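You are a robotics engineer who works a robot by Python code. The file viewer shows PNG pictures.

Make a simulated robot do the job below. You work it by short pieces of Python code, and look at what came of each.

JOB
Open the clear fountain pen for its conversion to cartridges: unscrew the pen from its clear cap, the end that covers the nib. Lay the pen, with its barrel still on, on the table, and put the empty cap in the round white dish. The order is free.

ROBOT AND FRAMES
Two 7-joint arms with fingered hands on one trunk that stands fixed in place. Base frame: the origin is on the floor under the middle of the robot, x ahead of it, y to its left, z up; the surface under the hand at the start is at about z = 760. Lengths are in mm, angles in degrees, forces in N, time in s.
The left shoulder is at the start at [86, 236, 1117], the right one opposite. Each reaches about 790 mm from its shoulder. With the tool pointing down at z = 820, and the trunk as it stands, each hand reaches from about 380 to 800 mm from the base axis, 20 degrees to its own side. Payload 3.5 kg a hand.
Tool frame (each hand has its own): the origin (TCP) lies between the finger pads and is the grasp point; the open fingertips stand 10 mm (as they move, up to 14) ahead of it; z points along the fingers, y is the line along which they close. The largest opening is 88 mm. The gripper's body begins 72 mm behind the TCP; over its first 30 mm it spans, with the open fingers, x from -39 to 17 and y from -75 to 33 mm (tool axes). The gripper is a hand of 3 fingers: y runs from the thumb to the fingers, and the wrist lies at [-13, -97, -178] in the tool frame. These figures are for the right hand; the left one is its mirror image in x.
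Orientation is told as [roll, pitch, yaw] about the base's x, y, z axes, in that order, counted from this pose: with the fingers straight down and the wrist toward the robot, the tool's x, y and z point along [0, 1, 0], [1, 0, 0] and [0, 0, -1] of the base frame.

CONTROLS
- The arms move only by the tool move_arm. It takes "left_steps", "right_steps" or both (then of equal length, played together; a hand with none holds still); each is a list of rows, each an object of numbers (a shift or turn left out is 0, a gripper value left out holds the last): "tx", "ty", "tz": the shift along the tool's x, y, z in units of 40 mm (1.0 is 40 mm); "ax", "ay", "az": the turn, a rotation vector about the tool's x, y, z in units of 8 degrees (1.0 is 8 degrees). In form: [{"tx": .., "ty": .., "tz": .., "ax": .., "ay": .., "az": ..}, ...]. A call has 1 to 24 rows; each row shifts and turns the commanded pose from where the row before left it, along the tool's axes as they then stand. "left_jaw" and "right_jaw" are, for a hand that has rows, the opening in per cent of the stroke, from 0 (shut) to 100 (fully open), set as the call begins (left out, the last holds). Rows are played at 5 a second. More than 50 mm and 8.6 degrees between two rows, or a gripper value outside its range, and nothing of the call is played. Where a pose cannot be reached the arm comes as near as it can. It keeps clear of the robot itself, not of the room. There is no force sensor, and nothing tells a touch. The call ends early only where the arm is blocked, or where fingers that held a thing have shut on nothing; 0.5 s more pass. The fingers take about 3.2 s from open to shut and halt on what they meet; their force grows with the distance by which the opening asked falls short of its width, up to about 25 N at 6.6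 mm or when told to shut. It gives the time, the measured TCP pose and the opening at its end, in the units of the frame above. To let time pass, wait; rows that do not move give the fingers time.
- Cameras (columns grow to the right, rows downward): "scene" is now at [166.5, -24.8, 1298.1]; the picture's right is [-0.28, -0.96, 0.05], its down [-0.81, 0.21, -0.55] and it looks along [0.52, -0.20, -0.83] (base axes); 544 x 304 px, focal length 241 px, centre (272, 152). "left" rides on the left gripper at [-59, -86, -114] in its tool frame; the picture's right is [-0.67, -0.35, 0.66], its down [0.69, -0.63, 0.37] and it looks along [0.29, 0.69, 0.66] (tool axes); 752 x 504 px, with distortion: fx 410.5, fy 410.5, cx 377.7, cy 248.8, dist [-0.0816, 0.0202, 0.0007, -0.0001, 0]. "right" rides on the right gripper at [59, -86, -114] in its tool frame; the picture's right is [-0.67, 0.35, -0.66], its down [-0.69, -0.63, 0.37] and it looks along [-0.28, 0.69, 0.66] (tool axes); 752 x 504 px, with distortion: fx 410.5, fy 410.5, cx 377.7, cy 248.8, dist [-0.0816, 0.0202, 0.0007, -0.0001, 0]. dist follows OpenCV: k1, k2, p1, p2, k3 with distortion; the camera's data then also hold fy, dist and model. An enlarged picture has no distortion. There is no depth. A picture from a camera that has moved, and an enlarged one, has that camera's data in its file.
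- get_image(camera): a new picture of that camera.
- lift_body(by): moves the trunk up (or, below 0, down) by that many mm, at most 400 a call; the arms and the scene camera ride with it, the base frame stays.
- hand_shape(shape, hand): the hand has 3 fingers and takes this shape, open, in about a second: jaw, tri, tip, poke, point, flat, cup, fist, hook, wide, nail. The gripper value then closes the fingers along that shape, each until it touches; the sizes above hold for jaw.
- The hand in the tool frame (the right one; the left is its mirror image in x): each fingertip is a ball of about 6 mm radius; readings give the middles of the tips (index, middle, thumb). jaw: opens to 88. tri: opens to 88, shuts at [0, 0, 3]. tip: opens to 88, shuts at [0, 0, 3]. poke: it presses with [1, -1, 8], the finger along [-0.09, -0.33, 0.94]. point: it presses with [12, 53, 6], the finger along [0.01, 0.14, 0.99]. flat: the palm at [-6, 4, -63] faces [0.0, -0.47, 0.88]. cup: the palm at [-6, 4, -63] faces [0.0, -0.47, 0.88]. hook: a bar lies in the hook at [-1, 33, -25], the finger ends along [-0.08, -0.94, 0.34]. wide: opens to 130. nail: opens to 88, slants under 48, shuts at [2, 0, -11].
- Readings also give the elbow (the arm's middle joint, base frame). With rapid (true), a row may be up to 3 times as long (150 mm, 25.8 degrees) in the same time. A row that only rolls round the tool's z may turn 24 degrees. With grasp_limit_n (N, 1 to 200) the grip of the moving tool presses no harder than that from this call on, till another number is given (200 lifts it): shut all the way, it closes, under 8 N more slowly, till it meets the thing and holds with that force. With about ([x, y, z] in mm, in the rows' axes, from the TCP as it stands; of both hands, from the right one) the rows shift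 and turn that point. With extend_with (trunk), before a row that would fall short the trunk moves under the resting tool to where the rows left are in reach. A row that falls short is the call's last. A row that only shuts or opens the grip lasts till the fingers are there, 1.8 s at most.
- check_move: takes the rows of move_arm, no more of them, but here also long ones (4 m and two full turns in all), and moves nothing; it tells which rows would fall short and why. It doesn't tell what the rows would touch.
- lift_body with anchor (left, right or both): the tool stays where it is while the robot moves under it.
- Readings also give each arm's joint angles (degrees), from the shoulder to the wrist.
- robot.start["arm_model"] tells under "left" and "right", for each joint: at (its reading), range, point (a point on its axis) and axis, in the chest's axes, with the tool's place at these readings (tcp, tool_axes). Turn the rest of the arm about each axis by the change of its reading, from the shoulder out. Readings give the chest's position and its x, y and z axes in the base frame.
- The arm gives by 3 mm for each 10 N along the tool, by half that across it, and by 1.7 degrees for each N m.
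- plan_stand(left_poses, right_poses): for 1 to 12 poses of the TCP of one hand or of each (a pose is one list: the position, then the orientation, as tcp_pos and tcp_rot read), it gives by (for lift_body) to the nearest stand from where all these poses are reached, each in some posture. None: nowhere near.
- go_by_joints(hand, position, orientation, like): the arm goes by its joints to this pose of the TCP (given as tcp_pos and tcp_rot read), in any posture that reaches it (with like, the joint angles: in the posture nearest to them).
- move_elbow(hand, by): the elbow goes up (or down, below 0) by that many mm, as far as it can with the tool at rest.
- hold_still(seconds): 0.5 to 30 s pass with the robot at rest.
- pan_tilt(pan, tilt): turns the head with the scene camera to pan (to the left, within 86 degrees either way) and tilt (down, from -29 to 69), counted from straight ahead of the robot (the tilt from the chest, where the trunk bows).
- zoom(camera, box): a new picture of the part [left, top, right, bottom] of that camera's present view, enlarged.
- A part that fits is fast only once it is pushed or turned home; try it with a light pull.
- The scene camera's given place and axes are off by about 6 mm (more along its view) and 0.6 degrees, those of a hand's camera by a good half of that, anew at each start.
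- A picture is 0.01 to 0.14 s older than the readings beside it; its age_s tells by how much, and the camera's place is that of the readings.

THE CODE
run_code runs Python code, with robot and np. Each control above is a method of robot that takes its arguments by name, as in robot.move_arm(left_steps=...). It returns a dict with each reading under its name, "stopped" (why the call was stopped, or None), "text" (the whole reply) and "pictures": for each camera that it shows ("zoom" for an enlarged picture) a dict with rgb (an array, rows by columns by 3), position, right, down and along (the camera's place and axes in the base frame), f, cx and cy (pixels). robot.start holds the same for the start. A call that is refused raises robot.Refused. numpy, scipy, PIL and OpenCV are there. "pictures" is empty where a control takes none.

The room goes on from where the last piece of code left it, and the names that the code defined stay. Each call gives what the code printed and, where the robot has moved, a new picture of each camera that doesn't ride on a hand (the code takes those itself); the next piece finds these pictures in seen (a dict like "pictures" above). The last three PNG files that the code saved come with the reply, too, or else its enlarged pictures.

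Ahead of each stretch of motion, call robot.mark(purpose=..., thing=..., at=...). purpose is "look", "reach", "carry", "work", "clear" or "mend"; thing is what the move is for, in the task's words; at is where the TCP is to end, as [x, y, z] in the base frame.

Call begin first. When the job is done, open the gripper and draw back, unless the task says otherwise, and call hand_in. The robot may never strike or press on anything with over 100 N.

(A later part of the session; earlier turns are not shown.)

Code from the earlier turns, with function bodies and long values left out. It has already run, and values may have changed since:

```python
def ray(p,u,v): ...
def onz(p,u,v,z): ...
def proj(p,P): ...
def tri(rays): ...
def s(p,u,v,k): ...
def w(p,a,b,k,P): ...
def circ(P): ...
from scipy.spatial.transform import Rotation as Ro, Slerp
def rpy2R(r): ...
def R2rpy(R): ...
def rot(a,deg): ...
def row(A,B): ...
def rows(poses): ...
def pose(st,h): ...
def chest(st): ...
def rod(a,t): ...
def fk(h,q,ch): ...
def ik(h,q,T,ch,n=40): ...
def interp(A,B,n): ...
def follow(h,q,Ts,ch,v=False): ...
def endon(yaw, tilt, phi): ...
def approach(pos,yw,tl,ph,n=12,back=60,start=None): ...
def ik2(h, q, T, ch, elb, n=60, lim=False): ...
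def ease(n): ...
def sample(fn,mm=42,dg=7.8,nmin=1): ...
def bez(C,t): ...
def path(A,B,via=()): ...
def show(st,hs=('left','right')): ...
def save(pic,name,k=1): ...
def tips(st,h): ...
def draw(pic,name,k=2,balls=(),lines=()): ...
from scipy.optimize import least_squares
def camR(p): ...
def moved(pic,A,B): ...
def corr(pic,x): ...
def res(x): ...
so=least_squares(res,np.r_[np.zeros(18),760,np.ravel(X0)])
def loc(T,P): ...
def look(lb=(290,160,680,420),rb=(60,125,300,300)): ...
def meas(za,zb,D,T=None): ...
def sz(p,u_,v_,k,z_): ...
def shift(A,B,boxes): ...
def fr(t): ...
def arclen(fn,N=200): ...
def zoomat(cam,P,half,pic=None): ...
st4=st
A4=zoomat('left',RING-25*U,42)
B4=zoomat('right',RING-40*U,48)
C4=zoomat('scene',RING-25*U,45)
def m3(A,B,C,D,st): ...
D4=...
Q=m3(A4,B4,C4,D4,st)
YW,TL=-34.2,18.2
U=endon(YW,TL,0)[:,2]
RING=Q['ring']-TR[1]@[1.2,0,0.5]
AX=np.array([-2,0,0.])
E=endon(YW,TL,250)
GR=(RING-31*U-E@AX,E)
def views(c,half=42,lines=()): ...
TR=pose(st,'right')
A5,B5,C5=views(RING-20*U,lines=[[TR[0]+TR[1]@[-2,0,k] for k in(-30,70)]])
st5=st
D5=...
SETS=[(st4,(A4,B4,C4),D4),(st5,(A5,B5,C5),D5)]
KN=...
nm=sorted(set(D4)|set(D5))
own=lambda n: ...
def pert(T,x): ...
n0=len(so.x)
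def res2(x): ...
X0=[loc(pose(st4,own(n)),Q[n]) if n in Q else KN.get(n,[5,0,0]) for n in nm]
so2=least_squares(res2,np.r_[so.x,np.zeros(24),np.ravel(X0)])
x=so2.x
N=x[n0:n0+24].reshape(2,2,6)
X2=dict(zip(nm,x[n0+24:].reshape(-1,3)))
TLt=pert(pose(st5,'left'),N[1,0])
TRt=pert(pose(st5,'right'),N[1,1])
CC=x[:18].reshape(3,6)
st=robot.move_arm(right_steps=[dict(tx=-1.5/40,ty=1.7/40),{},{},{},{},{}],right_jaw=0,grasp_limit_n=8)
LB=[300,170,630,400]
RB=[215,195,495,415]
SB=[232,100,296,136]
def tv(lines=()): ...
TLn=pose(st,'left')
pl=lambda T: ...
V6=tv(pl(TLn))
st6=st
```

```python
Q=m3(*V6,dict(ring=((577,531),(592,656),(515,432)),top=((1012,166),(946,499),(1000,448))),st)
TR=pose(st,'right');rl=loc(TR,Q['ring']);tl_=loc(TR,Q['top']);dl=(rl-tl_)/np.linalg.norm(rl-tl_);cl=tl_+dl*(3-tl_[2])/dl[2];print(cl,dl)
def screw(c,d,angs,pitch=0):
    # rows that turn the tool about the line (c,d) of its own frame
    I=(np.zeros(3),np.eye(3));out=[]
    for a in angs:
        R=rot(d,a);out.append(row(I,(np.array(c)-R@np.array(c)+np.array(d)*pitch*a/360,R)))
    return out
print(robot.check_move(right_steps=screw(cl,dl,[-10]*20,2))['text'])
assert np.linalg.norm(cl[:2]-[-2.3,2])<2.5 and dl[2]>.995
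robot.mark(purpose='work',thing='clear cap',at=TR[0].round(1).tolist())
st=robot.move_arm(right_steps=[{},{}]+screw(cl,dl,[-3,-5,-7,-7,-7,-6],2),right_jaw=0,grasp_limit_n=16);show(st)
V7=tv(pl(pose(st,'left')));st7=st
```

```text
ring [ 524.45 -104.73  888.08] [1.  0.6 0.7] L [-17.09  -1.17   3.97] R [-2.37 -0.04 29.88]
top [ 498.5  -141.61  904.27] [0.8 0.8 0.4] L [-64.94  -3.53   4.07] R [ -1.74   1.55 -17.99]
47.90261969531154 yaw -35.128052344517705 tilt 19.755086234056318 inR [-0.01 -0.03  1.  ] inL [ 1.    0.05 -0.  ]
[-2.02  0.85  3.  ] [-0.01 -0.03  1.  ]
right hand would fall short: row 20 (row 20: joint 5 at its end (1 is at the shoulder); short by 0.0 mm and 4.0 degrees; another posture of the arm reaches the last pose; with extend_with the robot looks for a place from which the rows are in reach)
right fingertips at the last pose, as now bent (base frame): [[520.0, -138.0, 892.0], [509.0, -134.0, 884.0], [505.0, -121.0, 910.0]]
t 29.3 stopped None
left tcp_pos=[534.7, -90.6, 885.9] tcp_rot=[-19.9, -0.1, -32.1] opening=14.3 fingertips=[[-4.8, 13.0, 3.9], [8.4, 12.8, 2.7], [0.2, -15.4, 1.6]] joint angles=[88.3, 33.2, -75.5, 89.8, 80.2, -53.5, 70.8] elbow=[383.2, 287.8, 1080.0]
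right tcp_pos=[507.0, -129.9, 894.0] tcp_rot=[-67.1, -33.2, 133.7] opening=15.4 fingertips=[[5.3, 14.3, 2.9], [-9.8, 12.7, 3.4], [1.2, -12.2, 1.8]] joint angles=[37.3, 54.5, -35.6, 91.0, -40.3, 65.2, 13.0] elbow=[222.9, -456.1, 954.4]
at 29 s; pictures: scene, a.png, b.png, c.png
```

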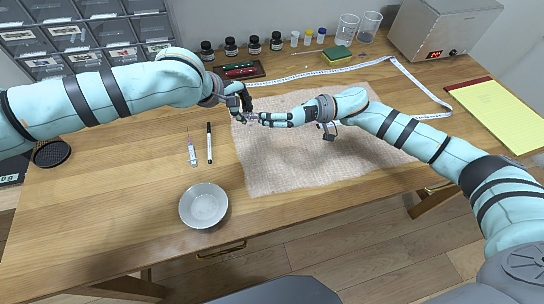

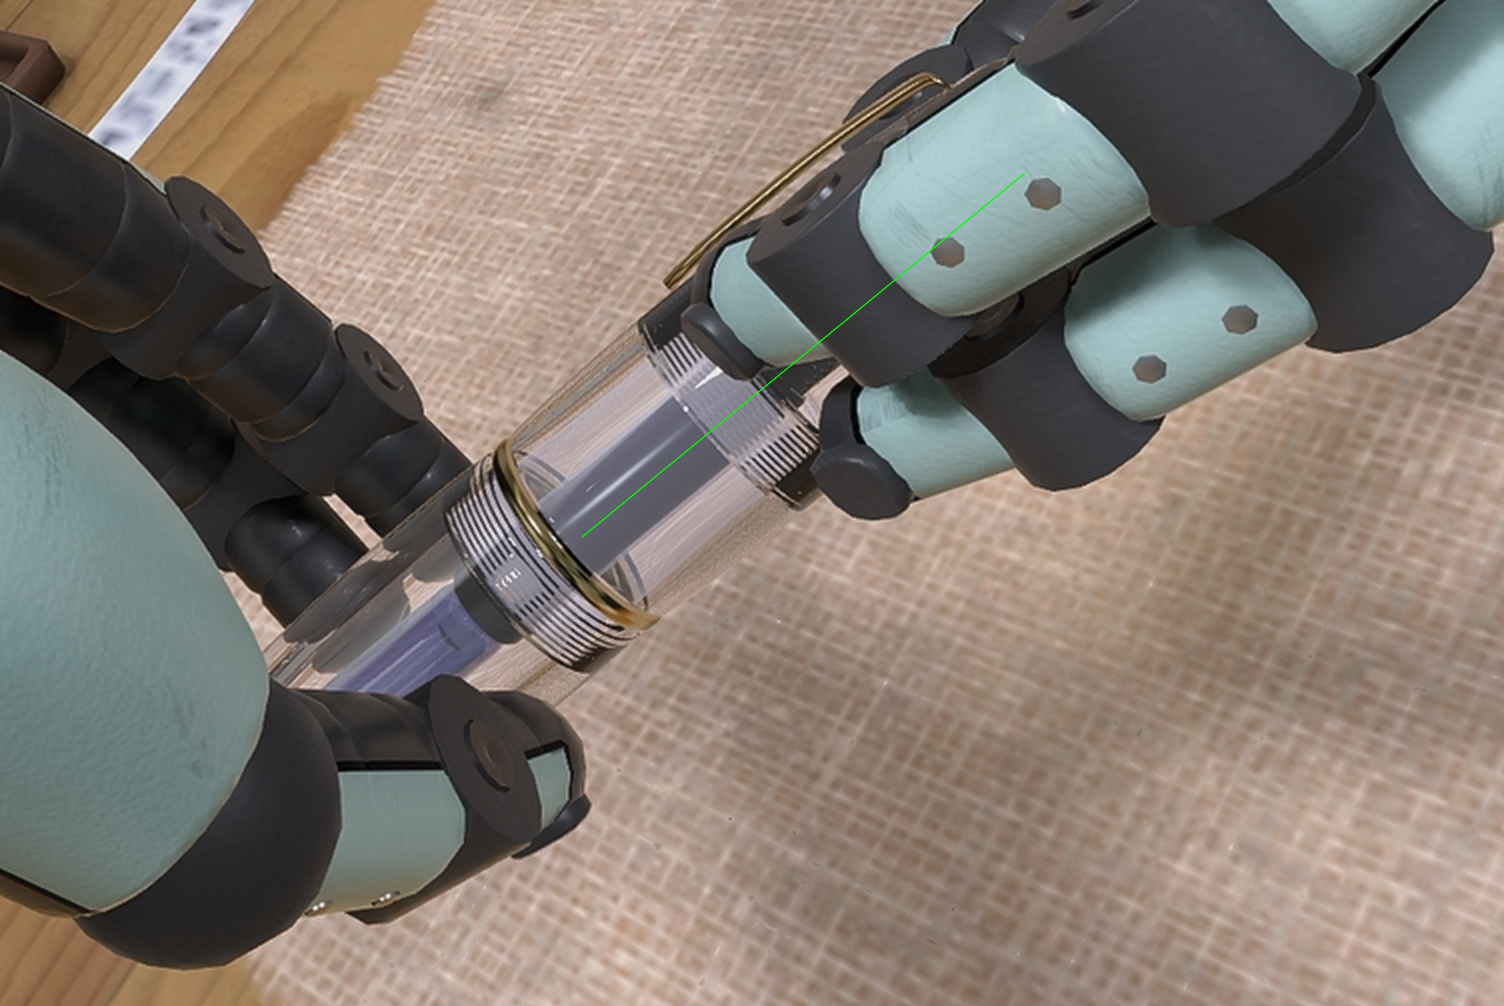

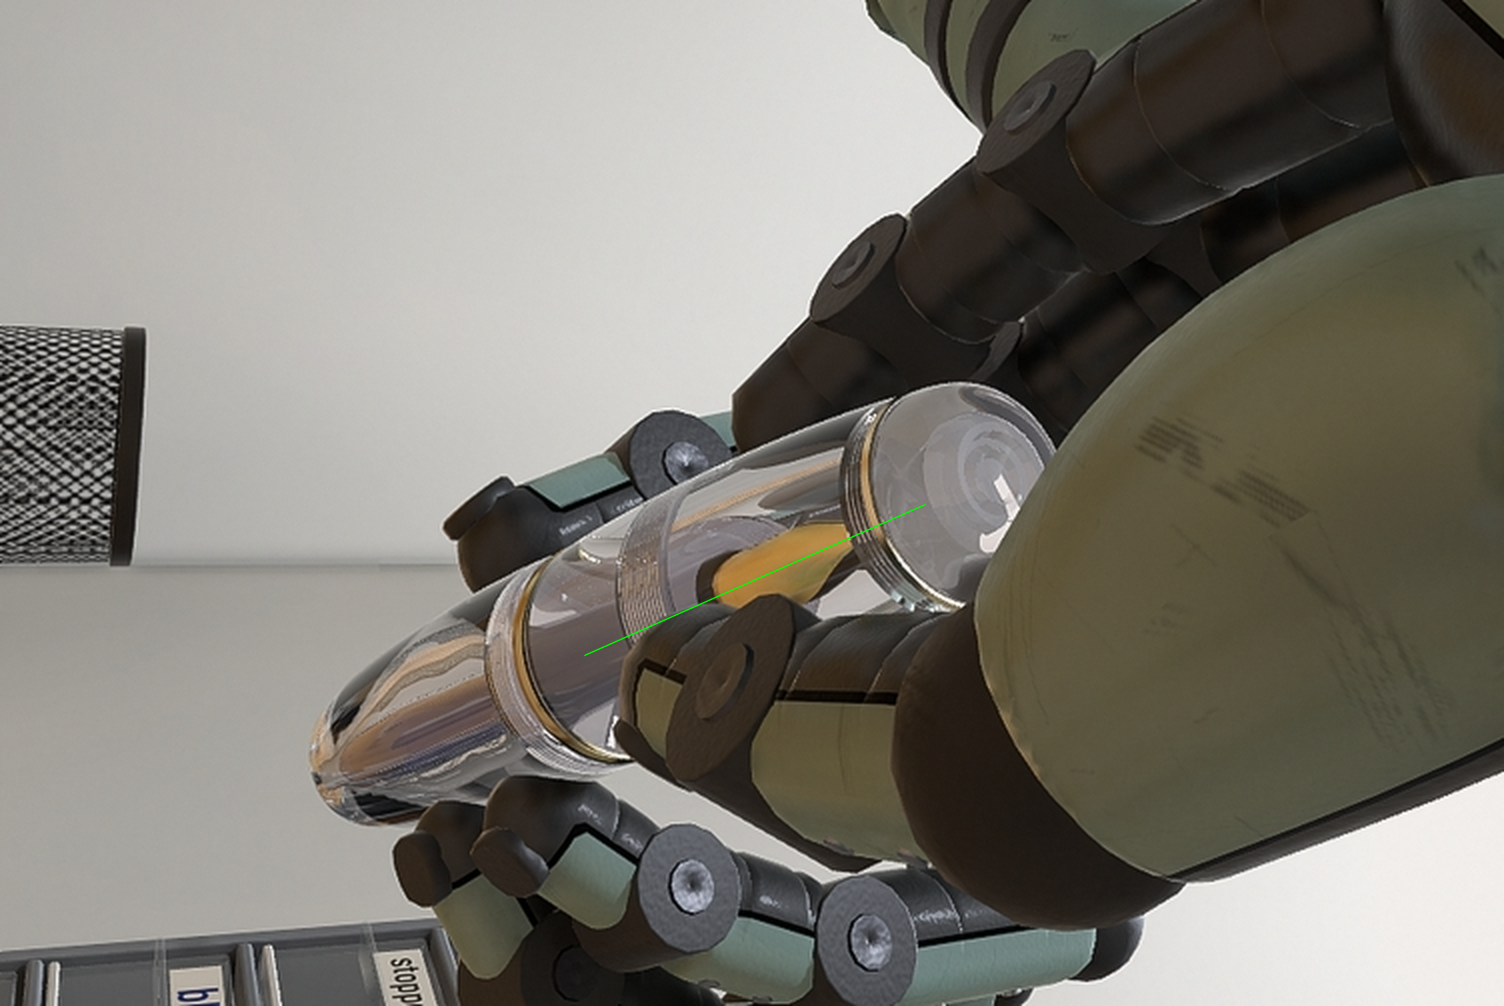

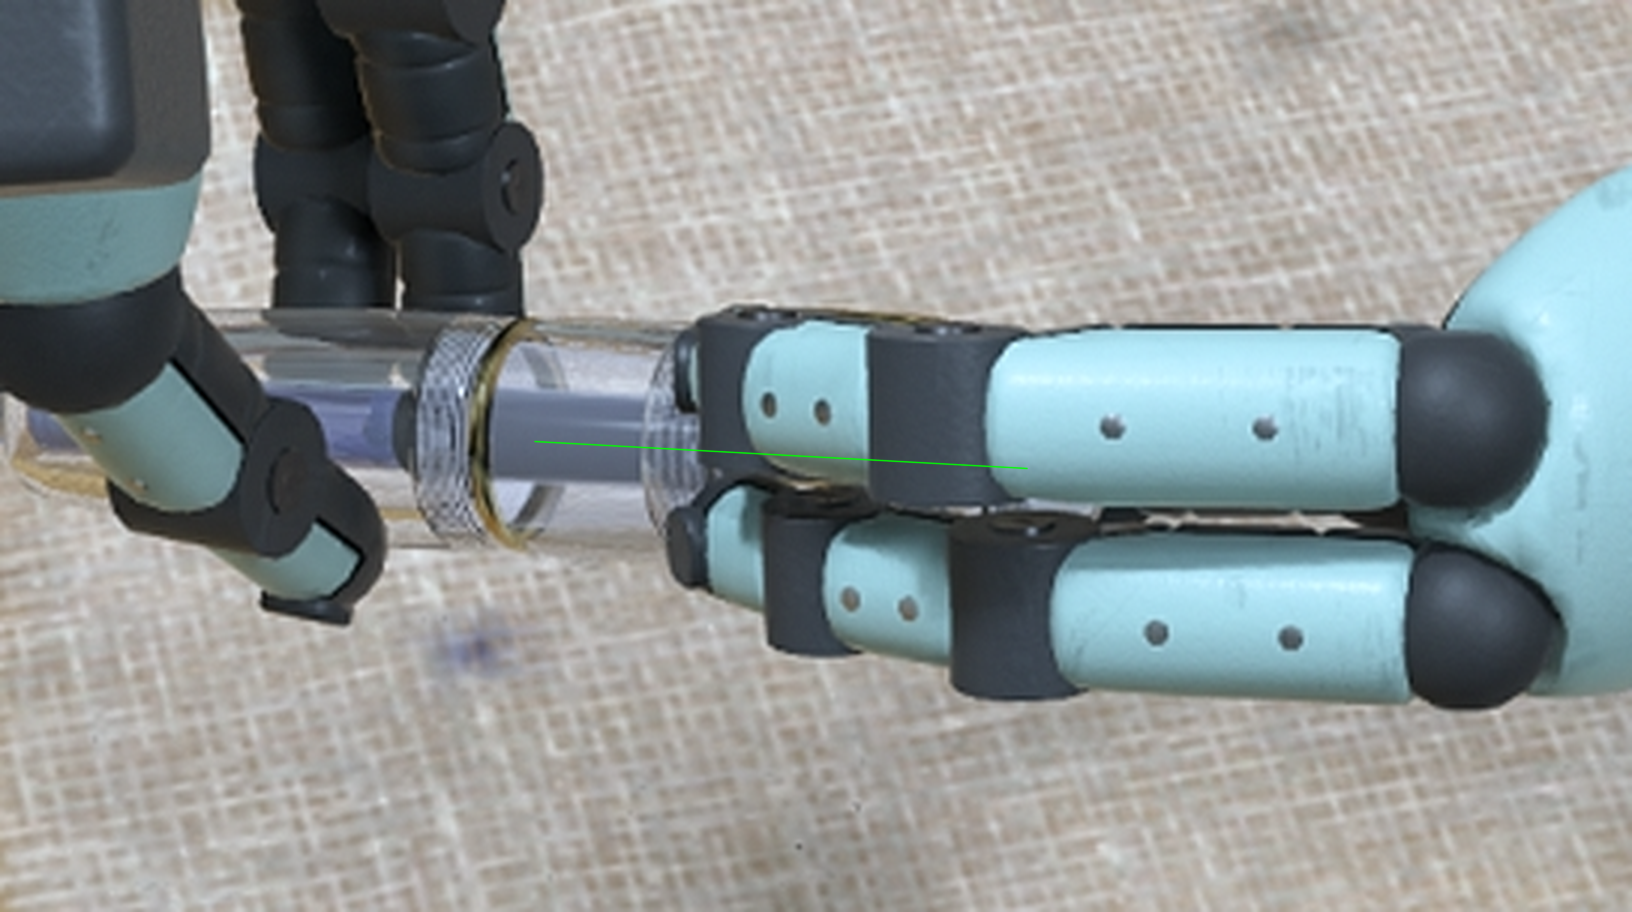

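```python
def axp(st):
    T=pose(st,'right');return loc(pose(st,'left'),T[0]+T[1]@cl),pose(st,'left')[1].T@T[1]@dl
print(axp(st6),axp(st7))
st=robot.move_arm(right_steps=screw(cl,dl,[-5]+[-8.1]*8+[-5.2],2));show(st);print(axp(st))
V8=tv(pl(pose(st,'left')));st8=st
```

```text
(array([-43.96,  -2.49,   4.02]), array([ 1.  ,  0.05, -0.  ])) (array([-44.95,  -2.02,   6.54]), array([ 1.  ,  0.05, -0.01]))
t 31.7 stopped None
left tcp_pos=[534.5, -90.6, 886.0] tcp_rot=[-19.9, -0.1, -32.1] opening=14.6 fingertips=[[-4.8, 13.0, 3.9], [8.4, 12.8, 2.7], [0.2, -15.4, 1.6]] joint angles=[88.3, 33.2, -75.5, 89.8, 80.2, -53.5, 70.9] elbow=[383.2, 287.8, 1080.0]
right tcp_pos=[509.4, -130.0, 899.1] tcp_rot=[-62.6, 36.9, 162.7] opening=15.4 fingertips=[[6.5, 14.3, 2.8], [-9.9, 12.6, 2.1], [-0.4, -11.9, 2.0]] joint angles=[58.1, 66.5, -50.2, 103.6, -80.6, 67.1, -7.6] elbow=[265.3, -471.8, 1046.5]
(array([-45.28,  -2.12,   2.65]), array([ 1.  ,  0.06, -0.  ]))
at 32 s; pictures: scene, a.png, b.png, c.png
```

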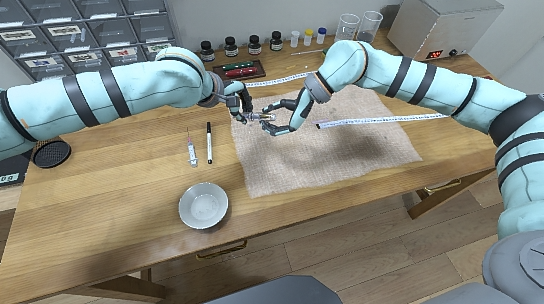

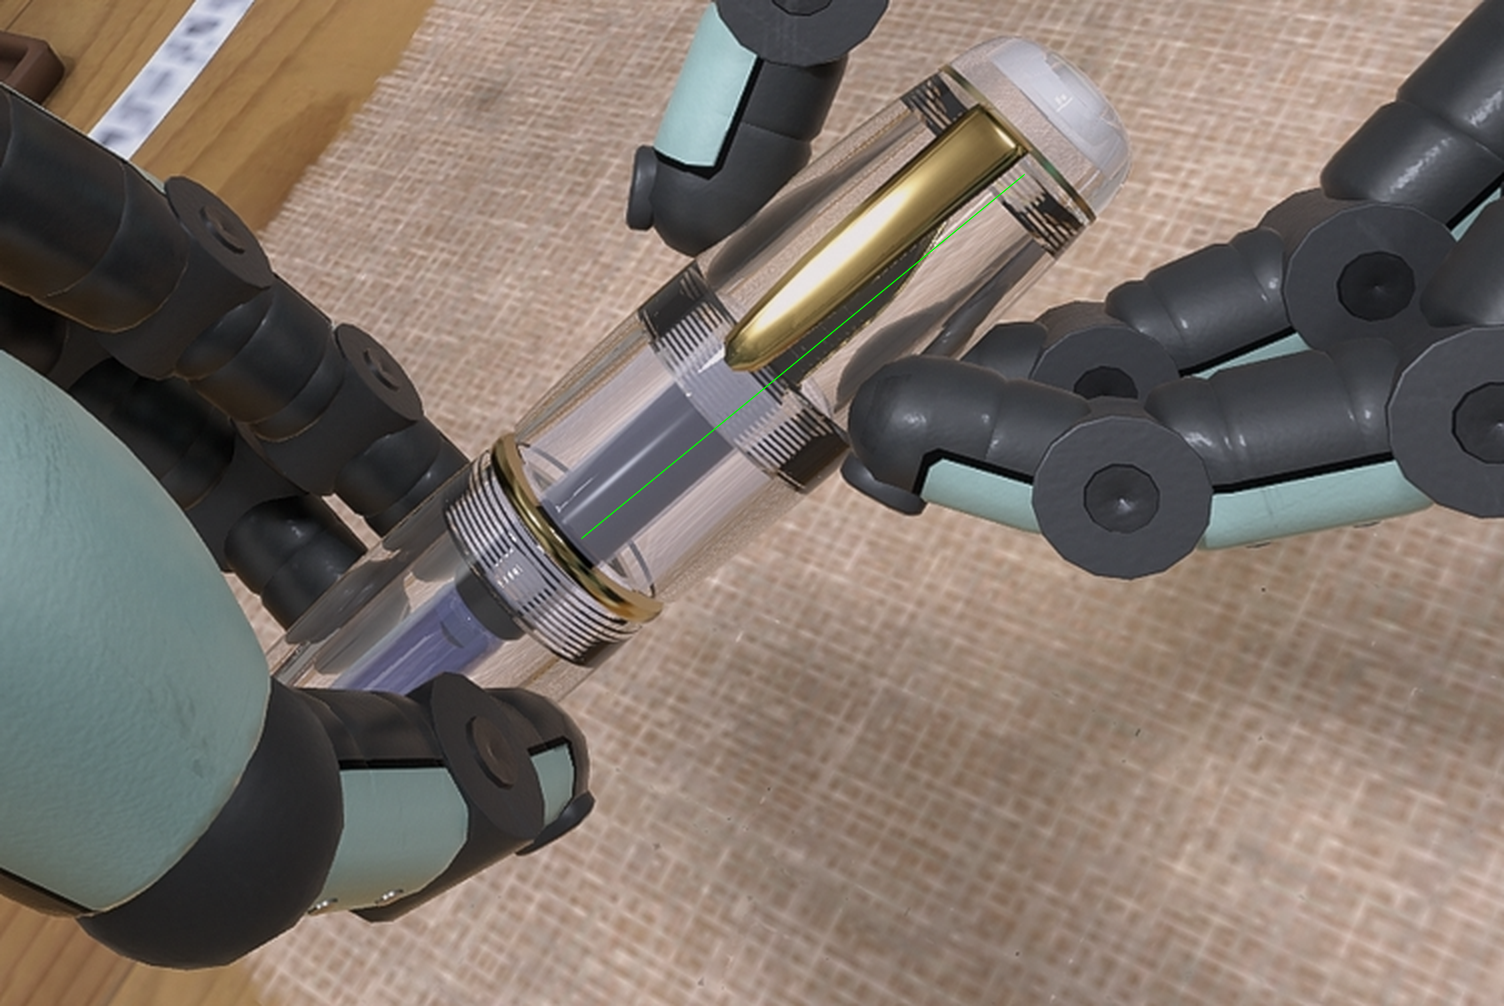

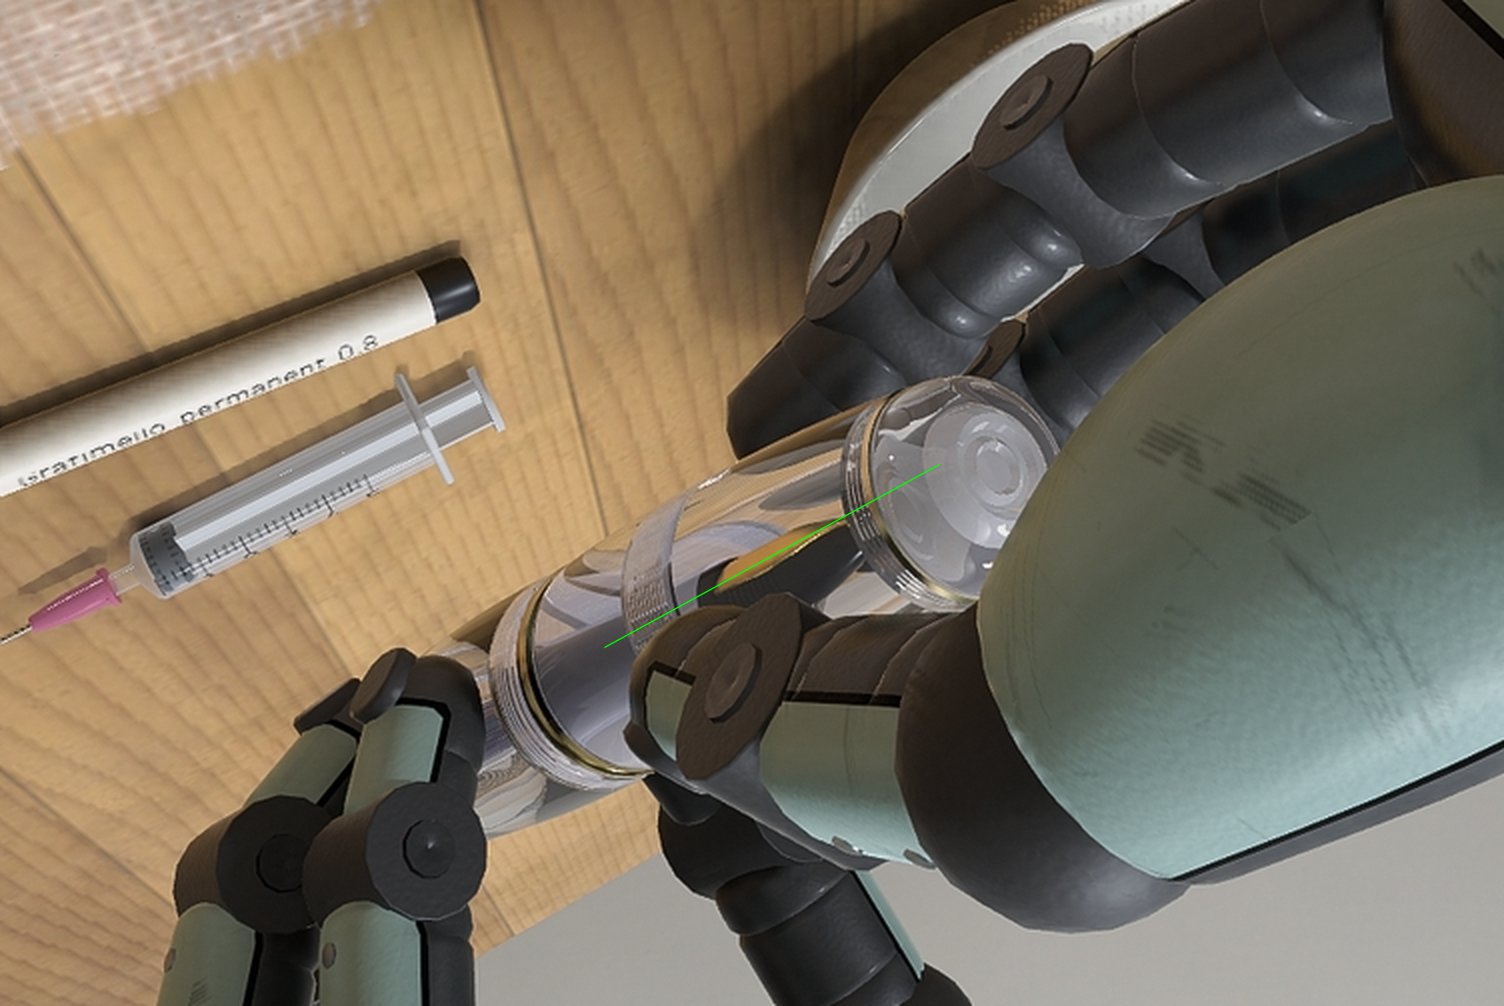

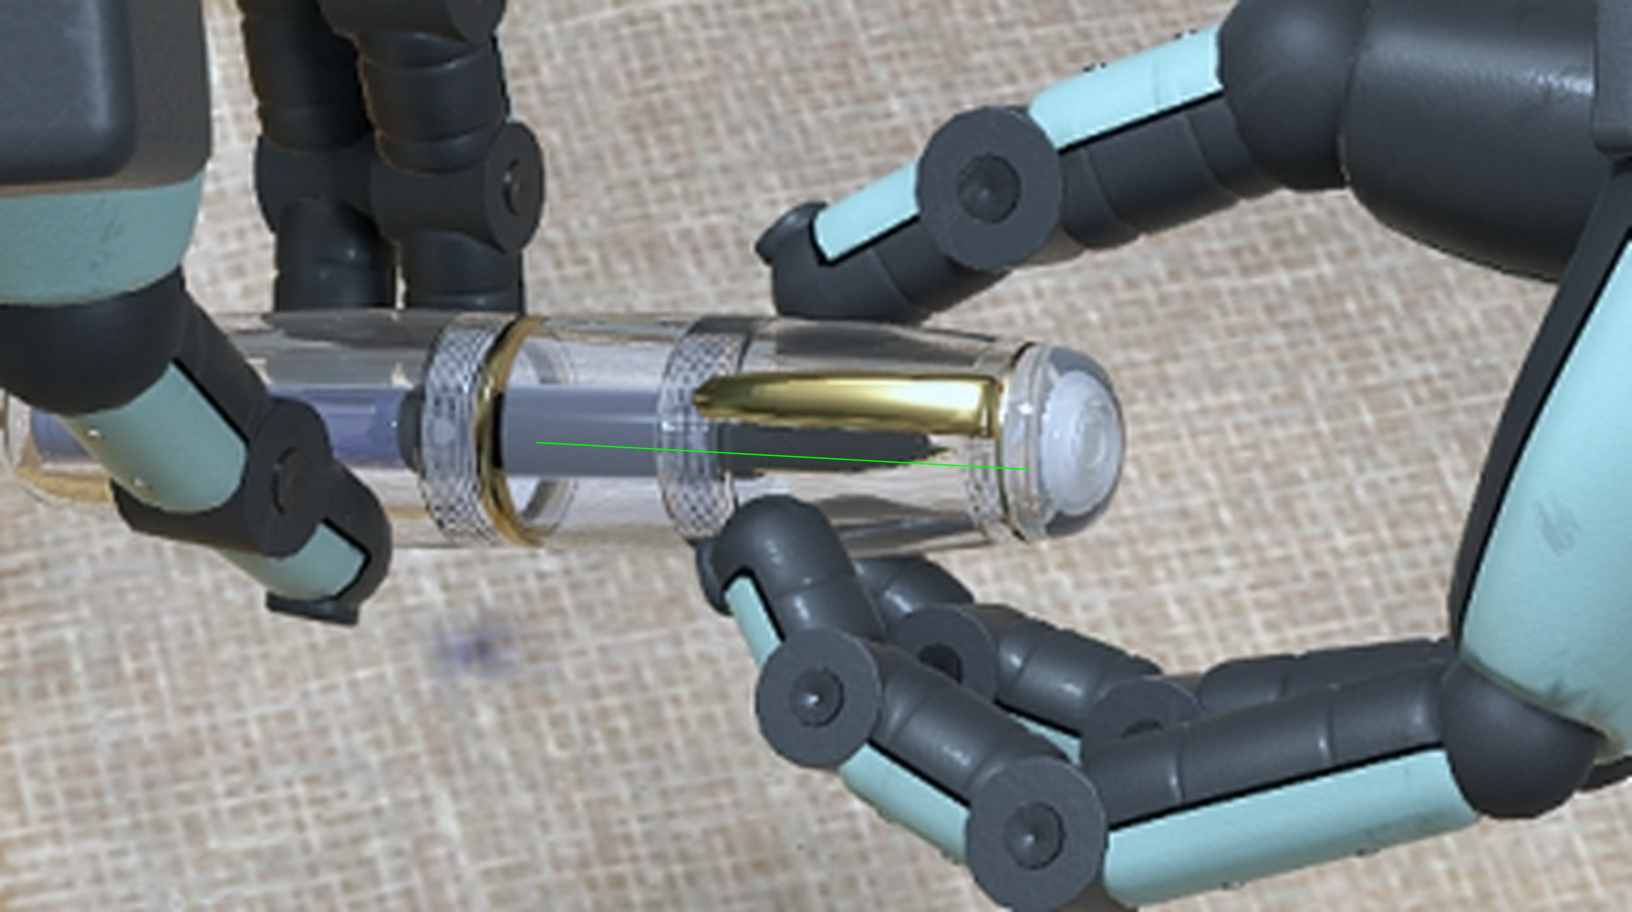

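```python
st=robot.move_arm(right_steps=screw(cl,dl,[-5]+[-8.1]*8+[-5.2],1));show(st);print(axp(st))
V9=tv(pl(pose(st,'left')));st9=st
g9=robot.zoom(camera='left',box=[385,225,510,325])['pictures']['zoom'];save(g9,'b.png',2)
```

```text
t 33.9 stopped None
left tcp_pos=[534.9, -90.4, 885.7] tcp_rot=[-19.9, -0.1, -32.1] opening=14.0 fingertips=[[-4.8, 13.0, 3.9], [8.4, 12.8, 2.7], [0.9, -14.5, 2.5]] joint angles=[88.3, 33.2, -75.5, 89.7, 80.2, -53.5, 70.8] elbow=[383.2, 287.8, 1080.0]
right tcp_pos=[509.4, -129.1, 901.8] tcp_rot=[48.9, 57.2, -73.3] opening=15.4 fingertips=[[5.8, 13.0, 2.6], [-9.9, 12.6, 2.1], [-0.4, -11.9, 2.0]] joint angles=[70.7, 70.6, -69.7, 129.1, -152.0, 67.9, -1.8] elbow=[278.2, -468.0, 1089.7]
(array([-45.97,  -2.26,   2.29]), array([ 1.  ,  0.05, -0.01]))
at 34 s; pictures: scene, a.png, c.png, b.png
```

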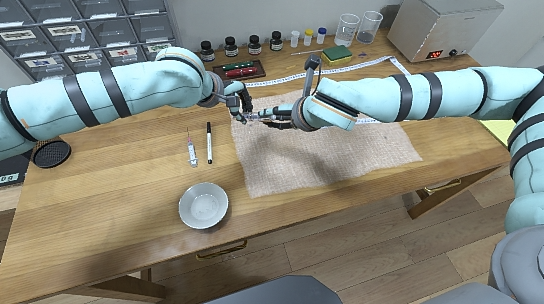

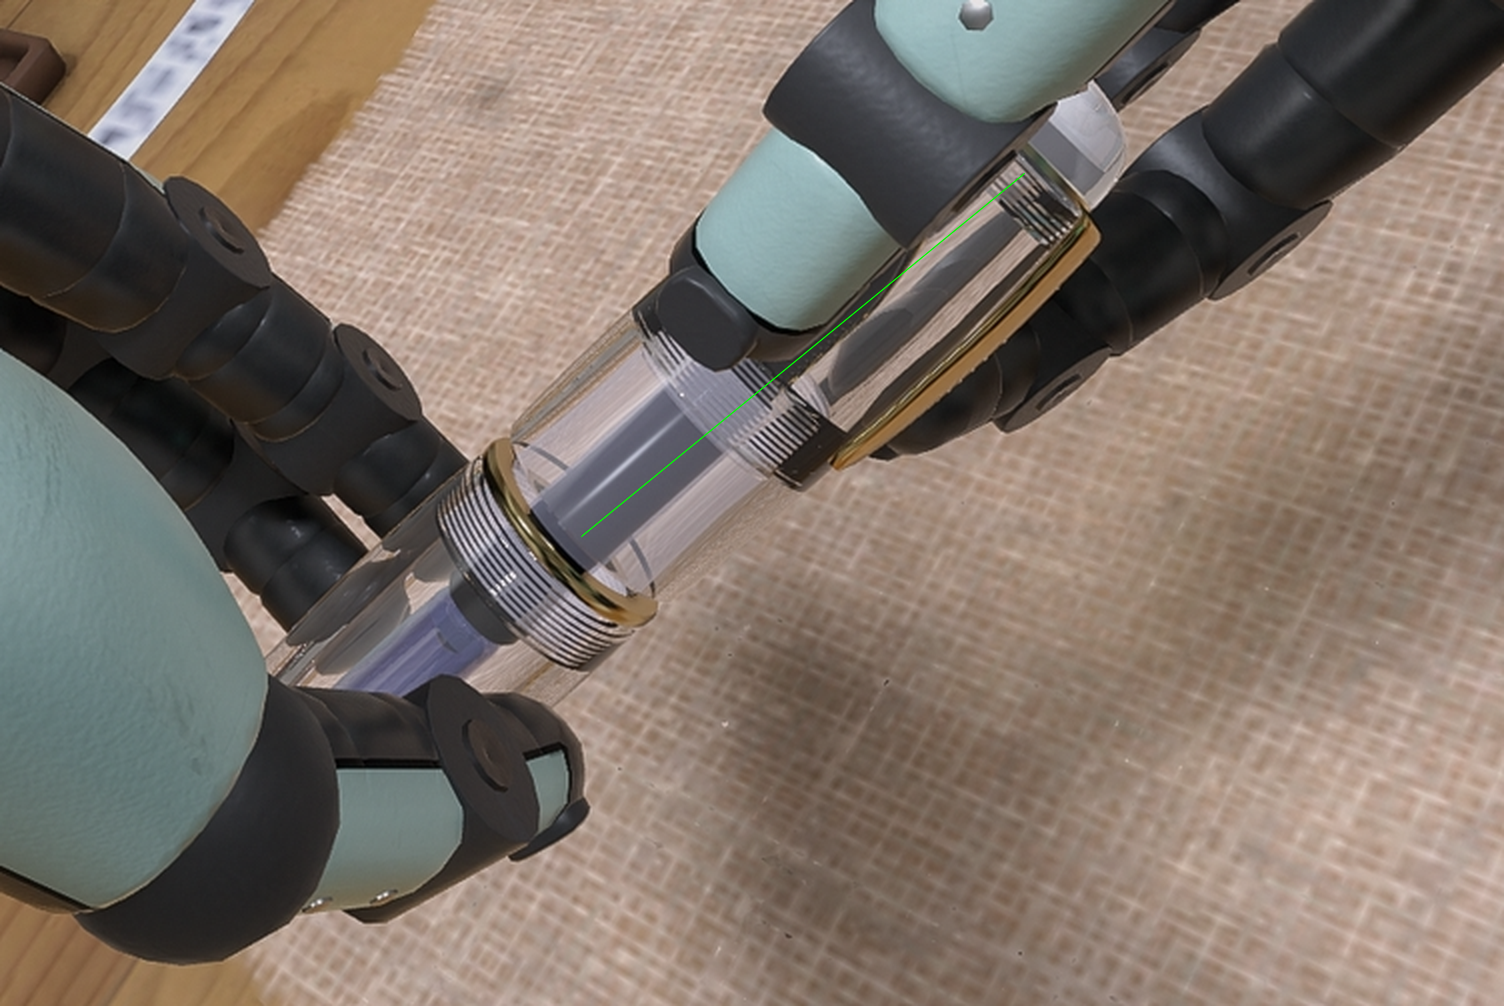

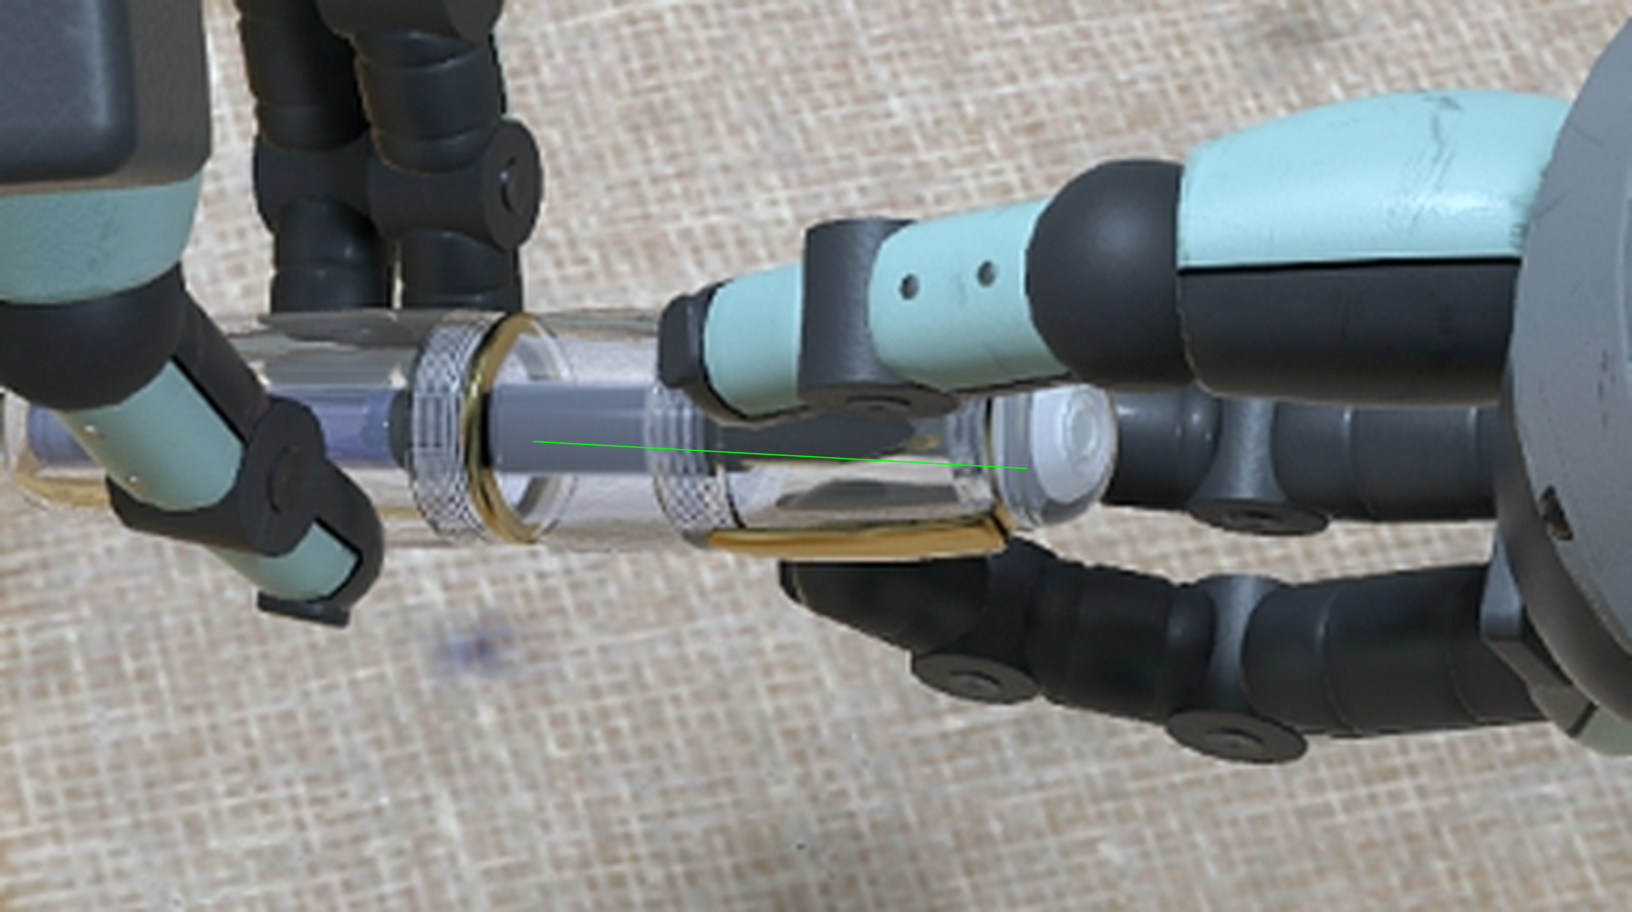

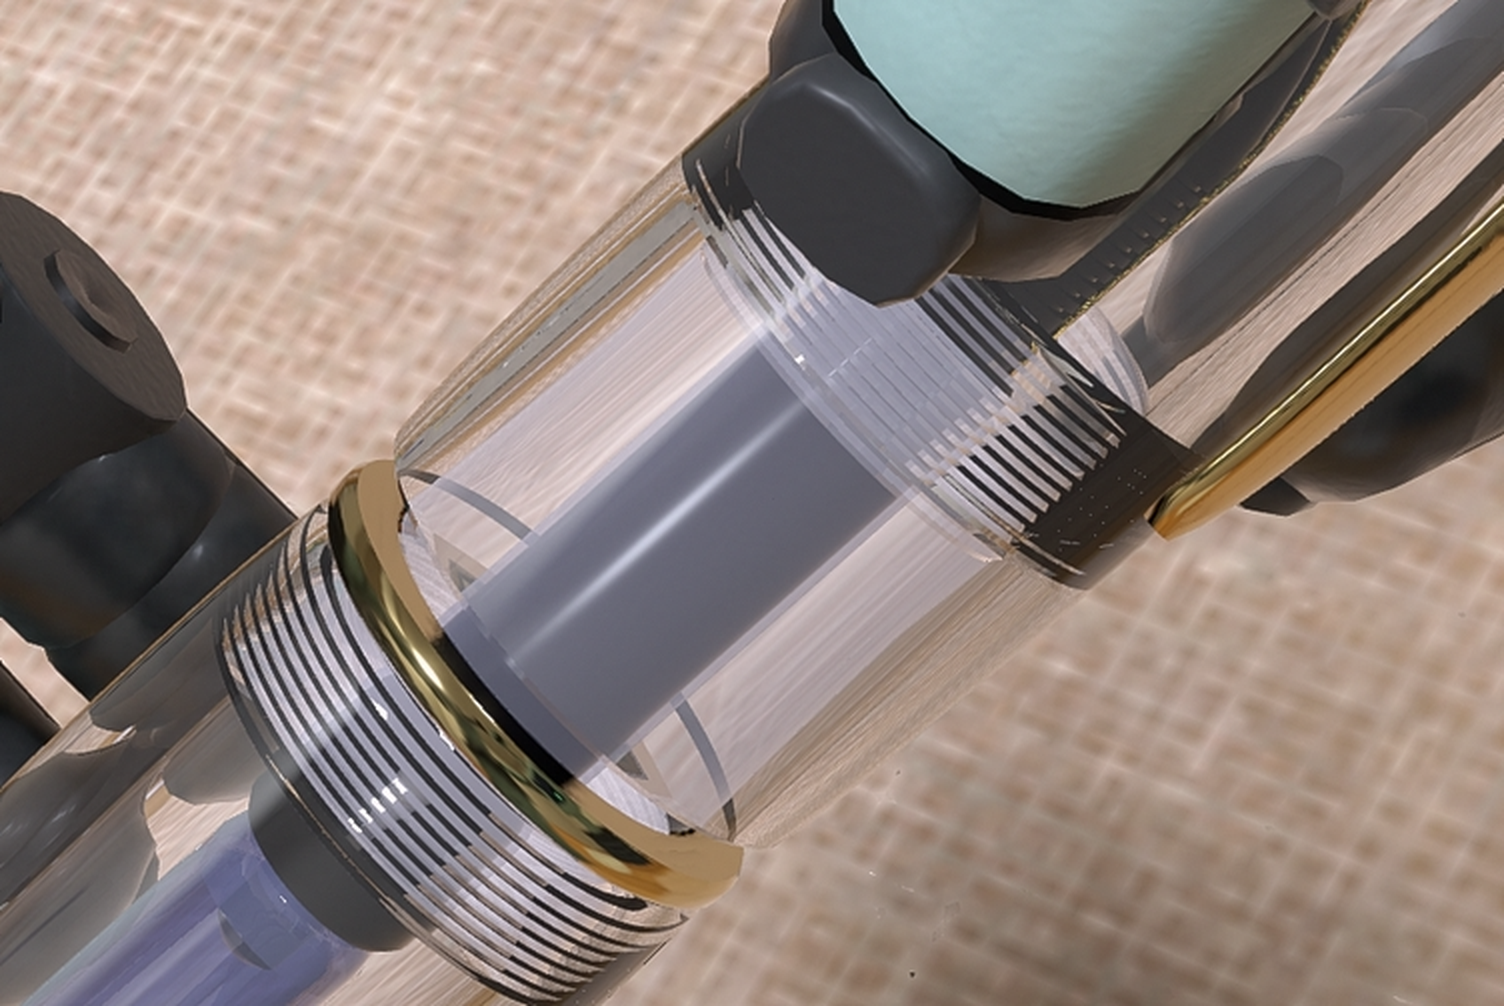

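```python
I=(np.zeros(3),np.eye(3))
Ral=Ro.from_rotvec(np.cross([0,0,1],dl)).as_matrix()
c0=np.array([-2,0.9,3.])
align=row(I,(cl-Ral@c0,Ral))
def roll(angs,pitch=0):
    o=screw(c0,[0,0,1],angs,pitch)
    for r_ in o:r_['ax']=r_['ay']=0.
    return o
robot.mark(purpose='work',thing='clear cap',at=[506,-128,897])
st=robot.move_arm(right_steps=[{}],right_jaw=42);show(st,['right'])
try:
    st=robot.move_arm(right_steps=[align]+roll([12]+[23.7]*7+[12.1]))
except robot.Refused as e:
    print('refused',e)
show(st)
V10=tv(pl(pose(st,'left')));st10=st
```

```text
t 35.3 stopped None
right tcp_pos=[509.9, -129.2, 901.5] tcp_rot=[48.9, 57.2, -73.4] opening=36.3 fingertips=[[5.3, 23.9, 3.0], [-10.0, 25.2, 2.5], [0.2, -25.9, 3.5]] joint angles=[70.7, 70.5, -69.6, 128.9, -151.9, 67.9, -1.8] elbow=[276.3, -467.8, 1094.4]
t 37.8 stopped None
left tcp_pos=[534.8, -90.5, 885.9] tcp_rot=[-19.9, -0.1, -32.1] opening=14.0 fingertips=[[-5.1, 11.6, 4.0], [8.4, 12.8, 2.7], [1.3, -16.0, 1.8]] joint angles=[88.3, 33.2, -75.5, 89.6, 80.3, -53.5, 70.7] elbow=[383.2, 287.8, 1080.0]
right tcp_pos=[505.8, -129.0, 898.1] tcp_rot=[-35.8, -65.3, 93.1] opening=36.5 fingertips=[[5.6, 24.1, 2.3], [-10.0, 25.2, 2.5], [0.2, -25.9, 3.5]] joint angles=[24.7, 50.2, -30.1, 100.0, -16.2, 41.5, 32.9] elbow=[170.4, -452.9, 915.7]
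at 38 s; pictures: scene, a.png, b.png, c.png
```

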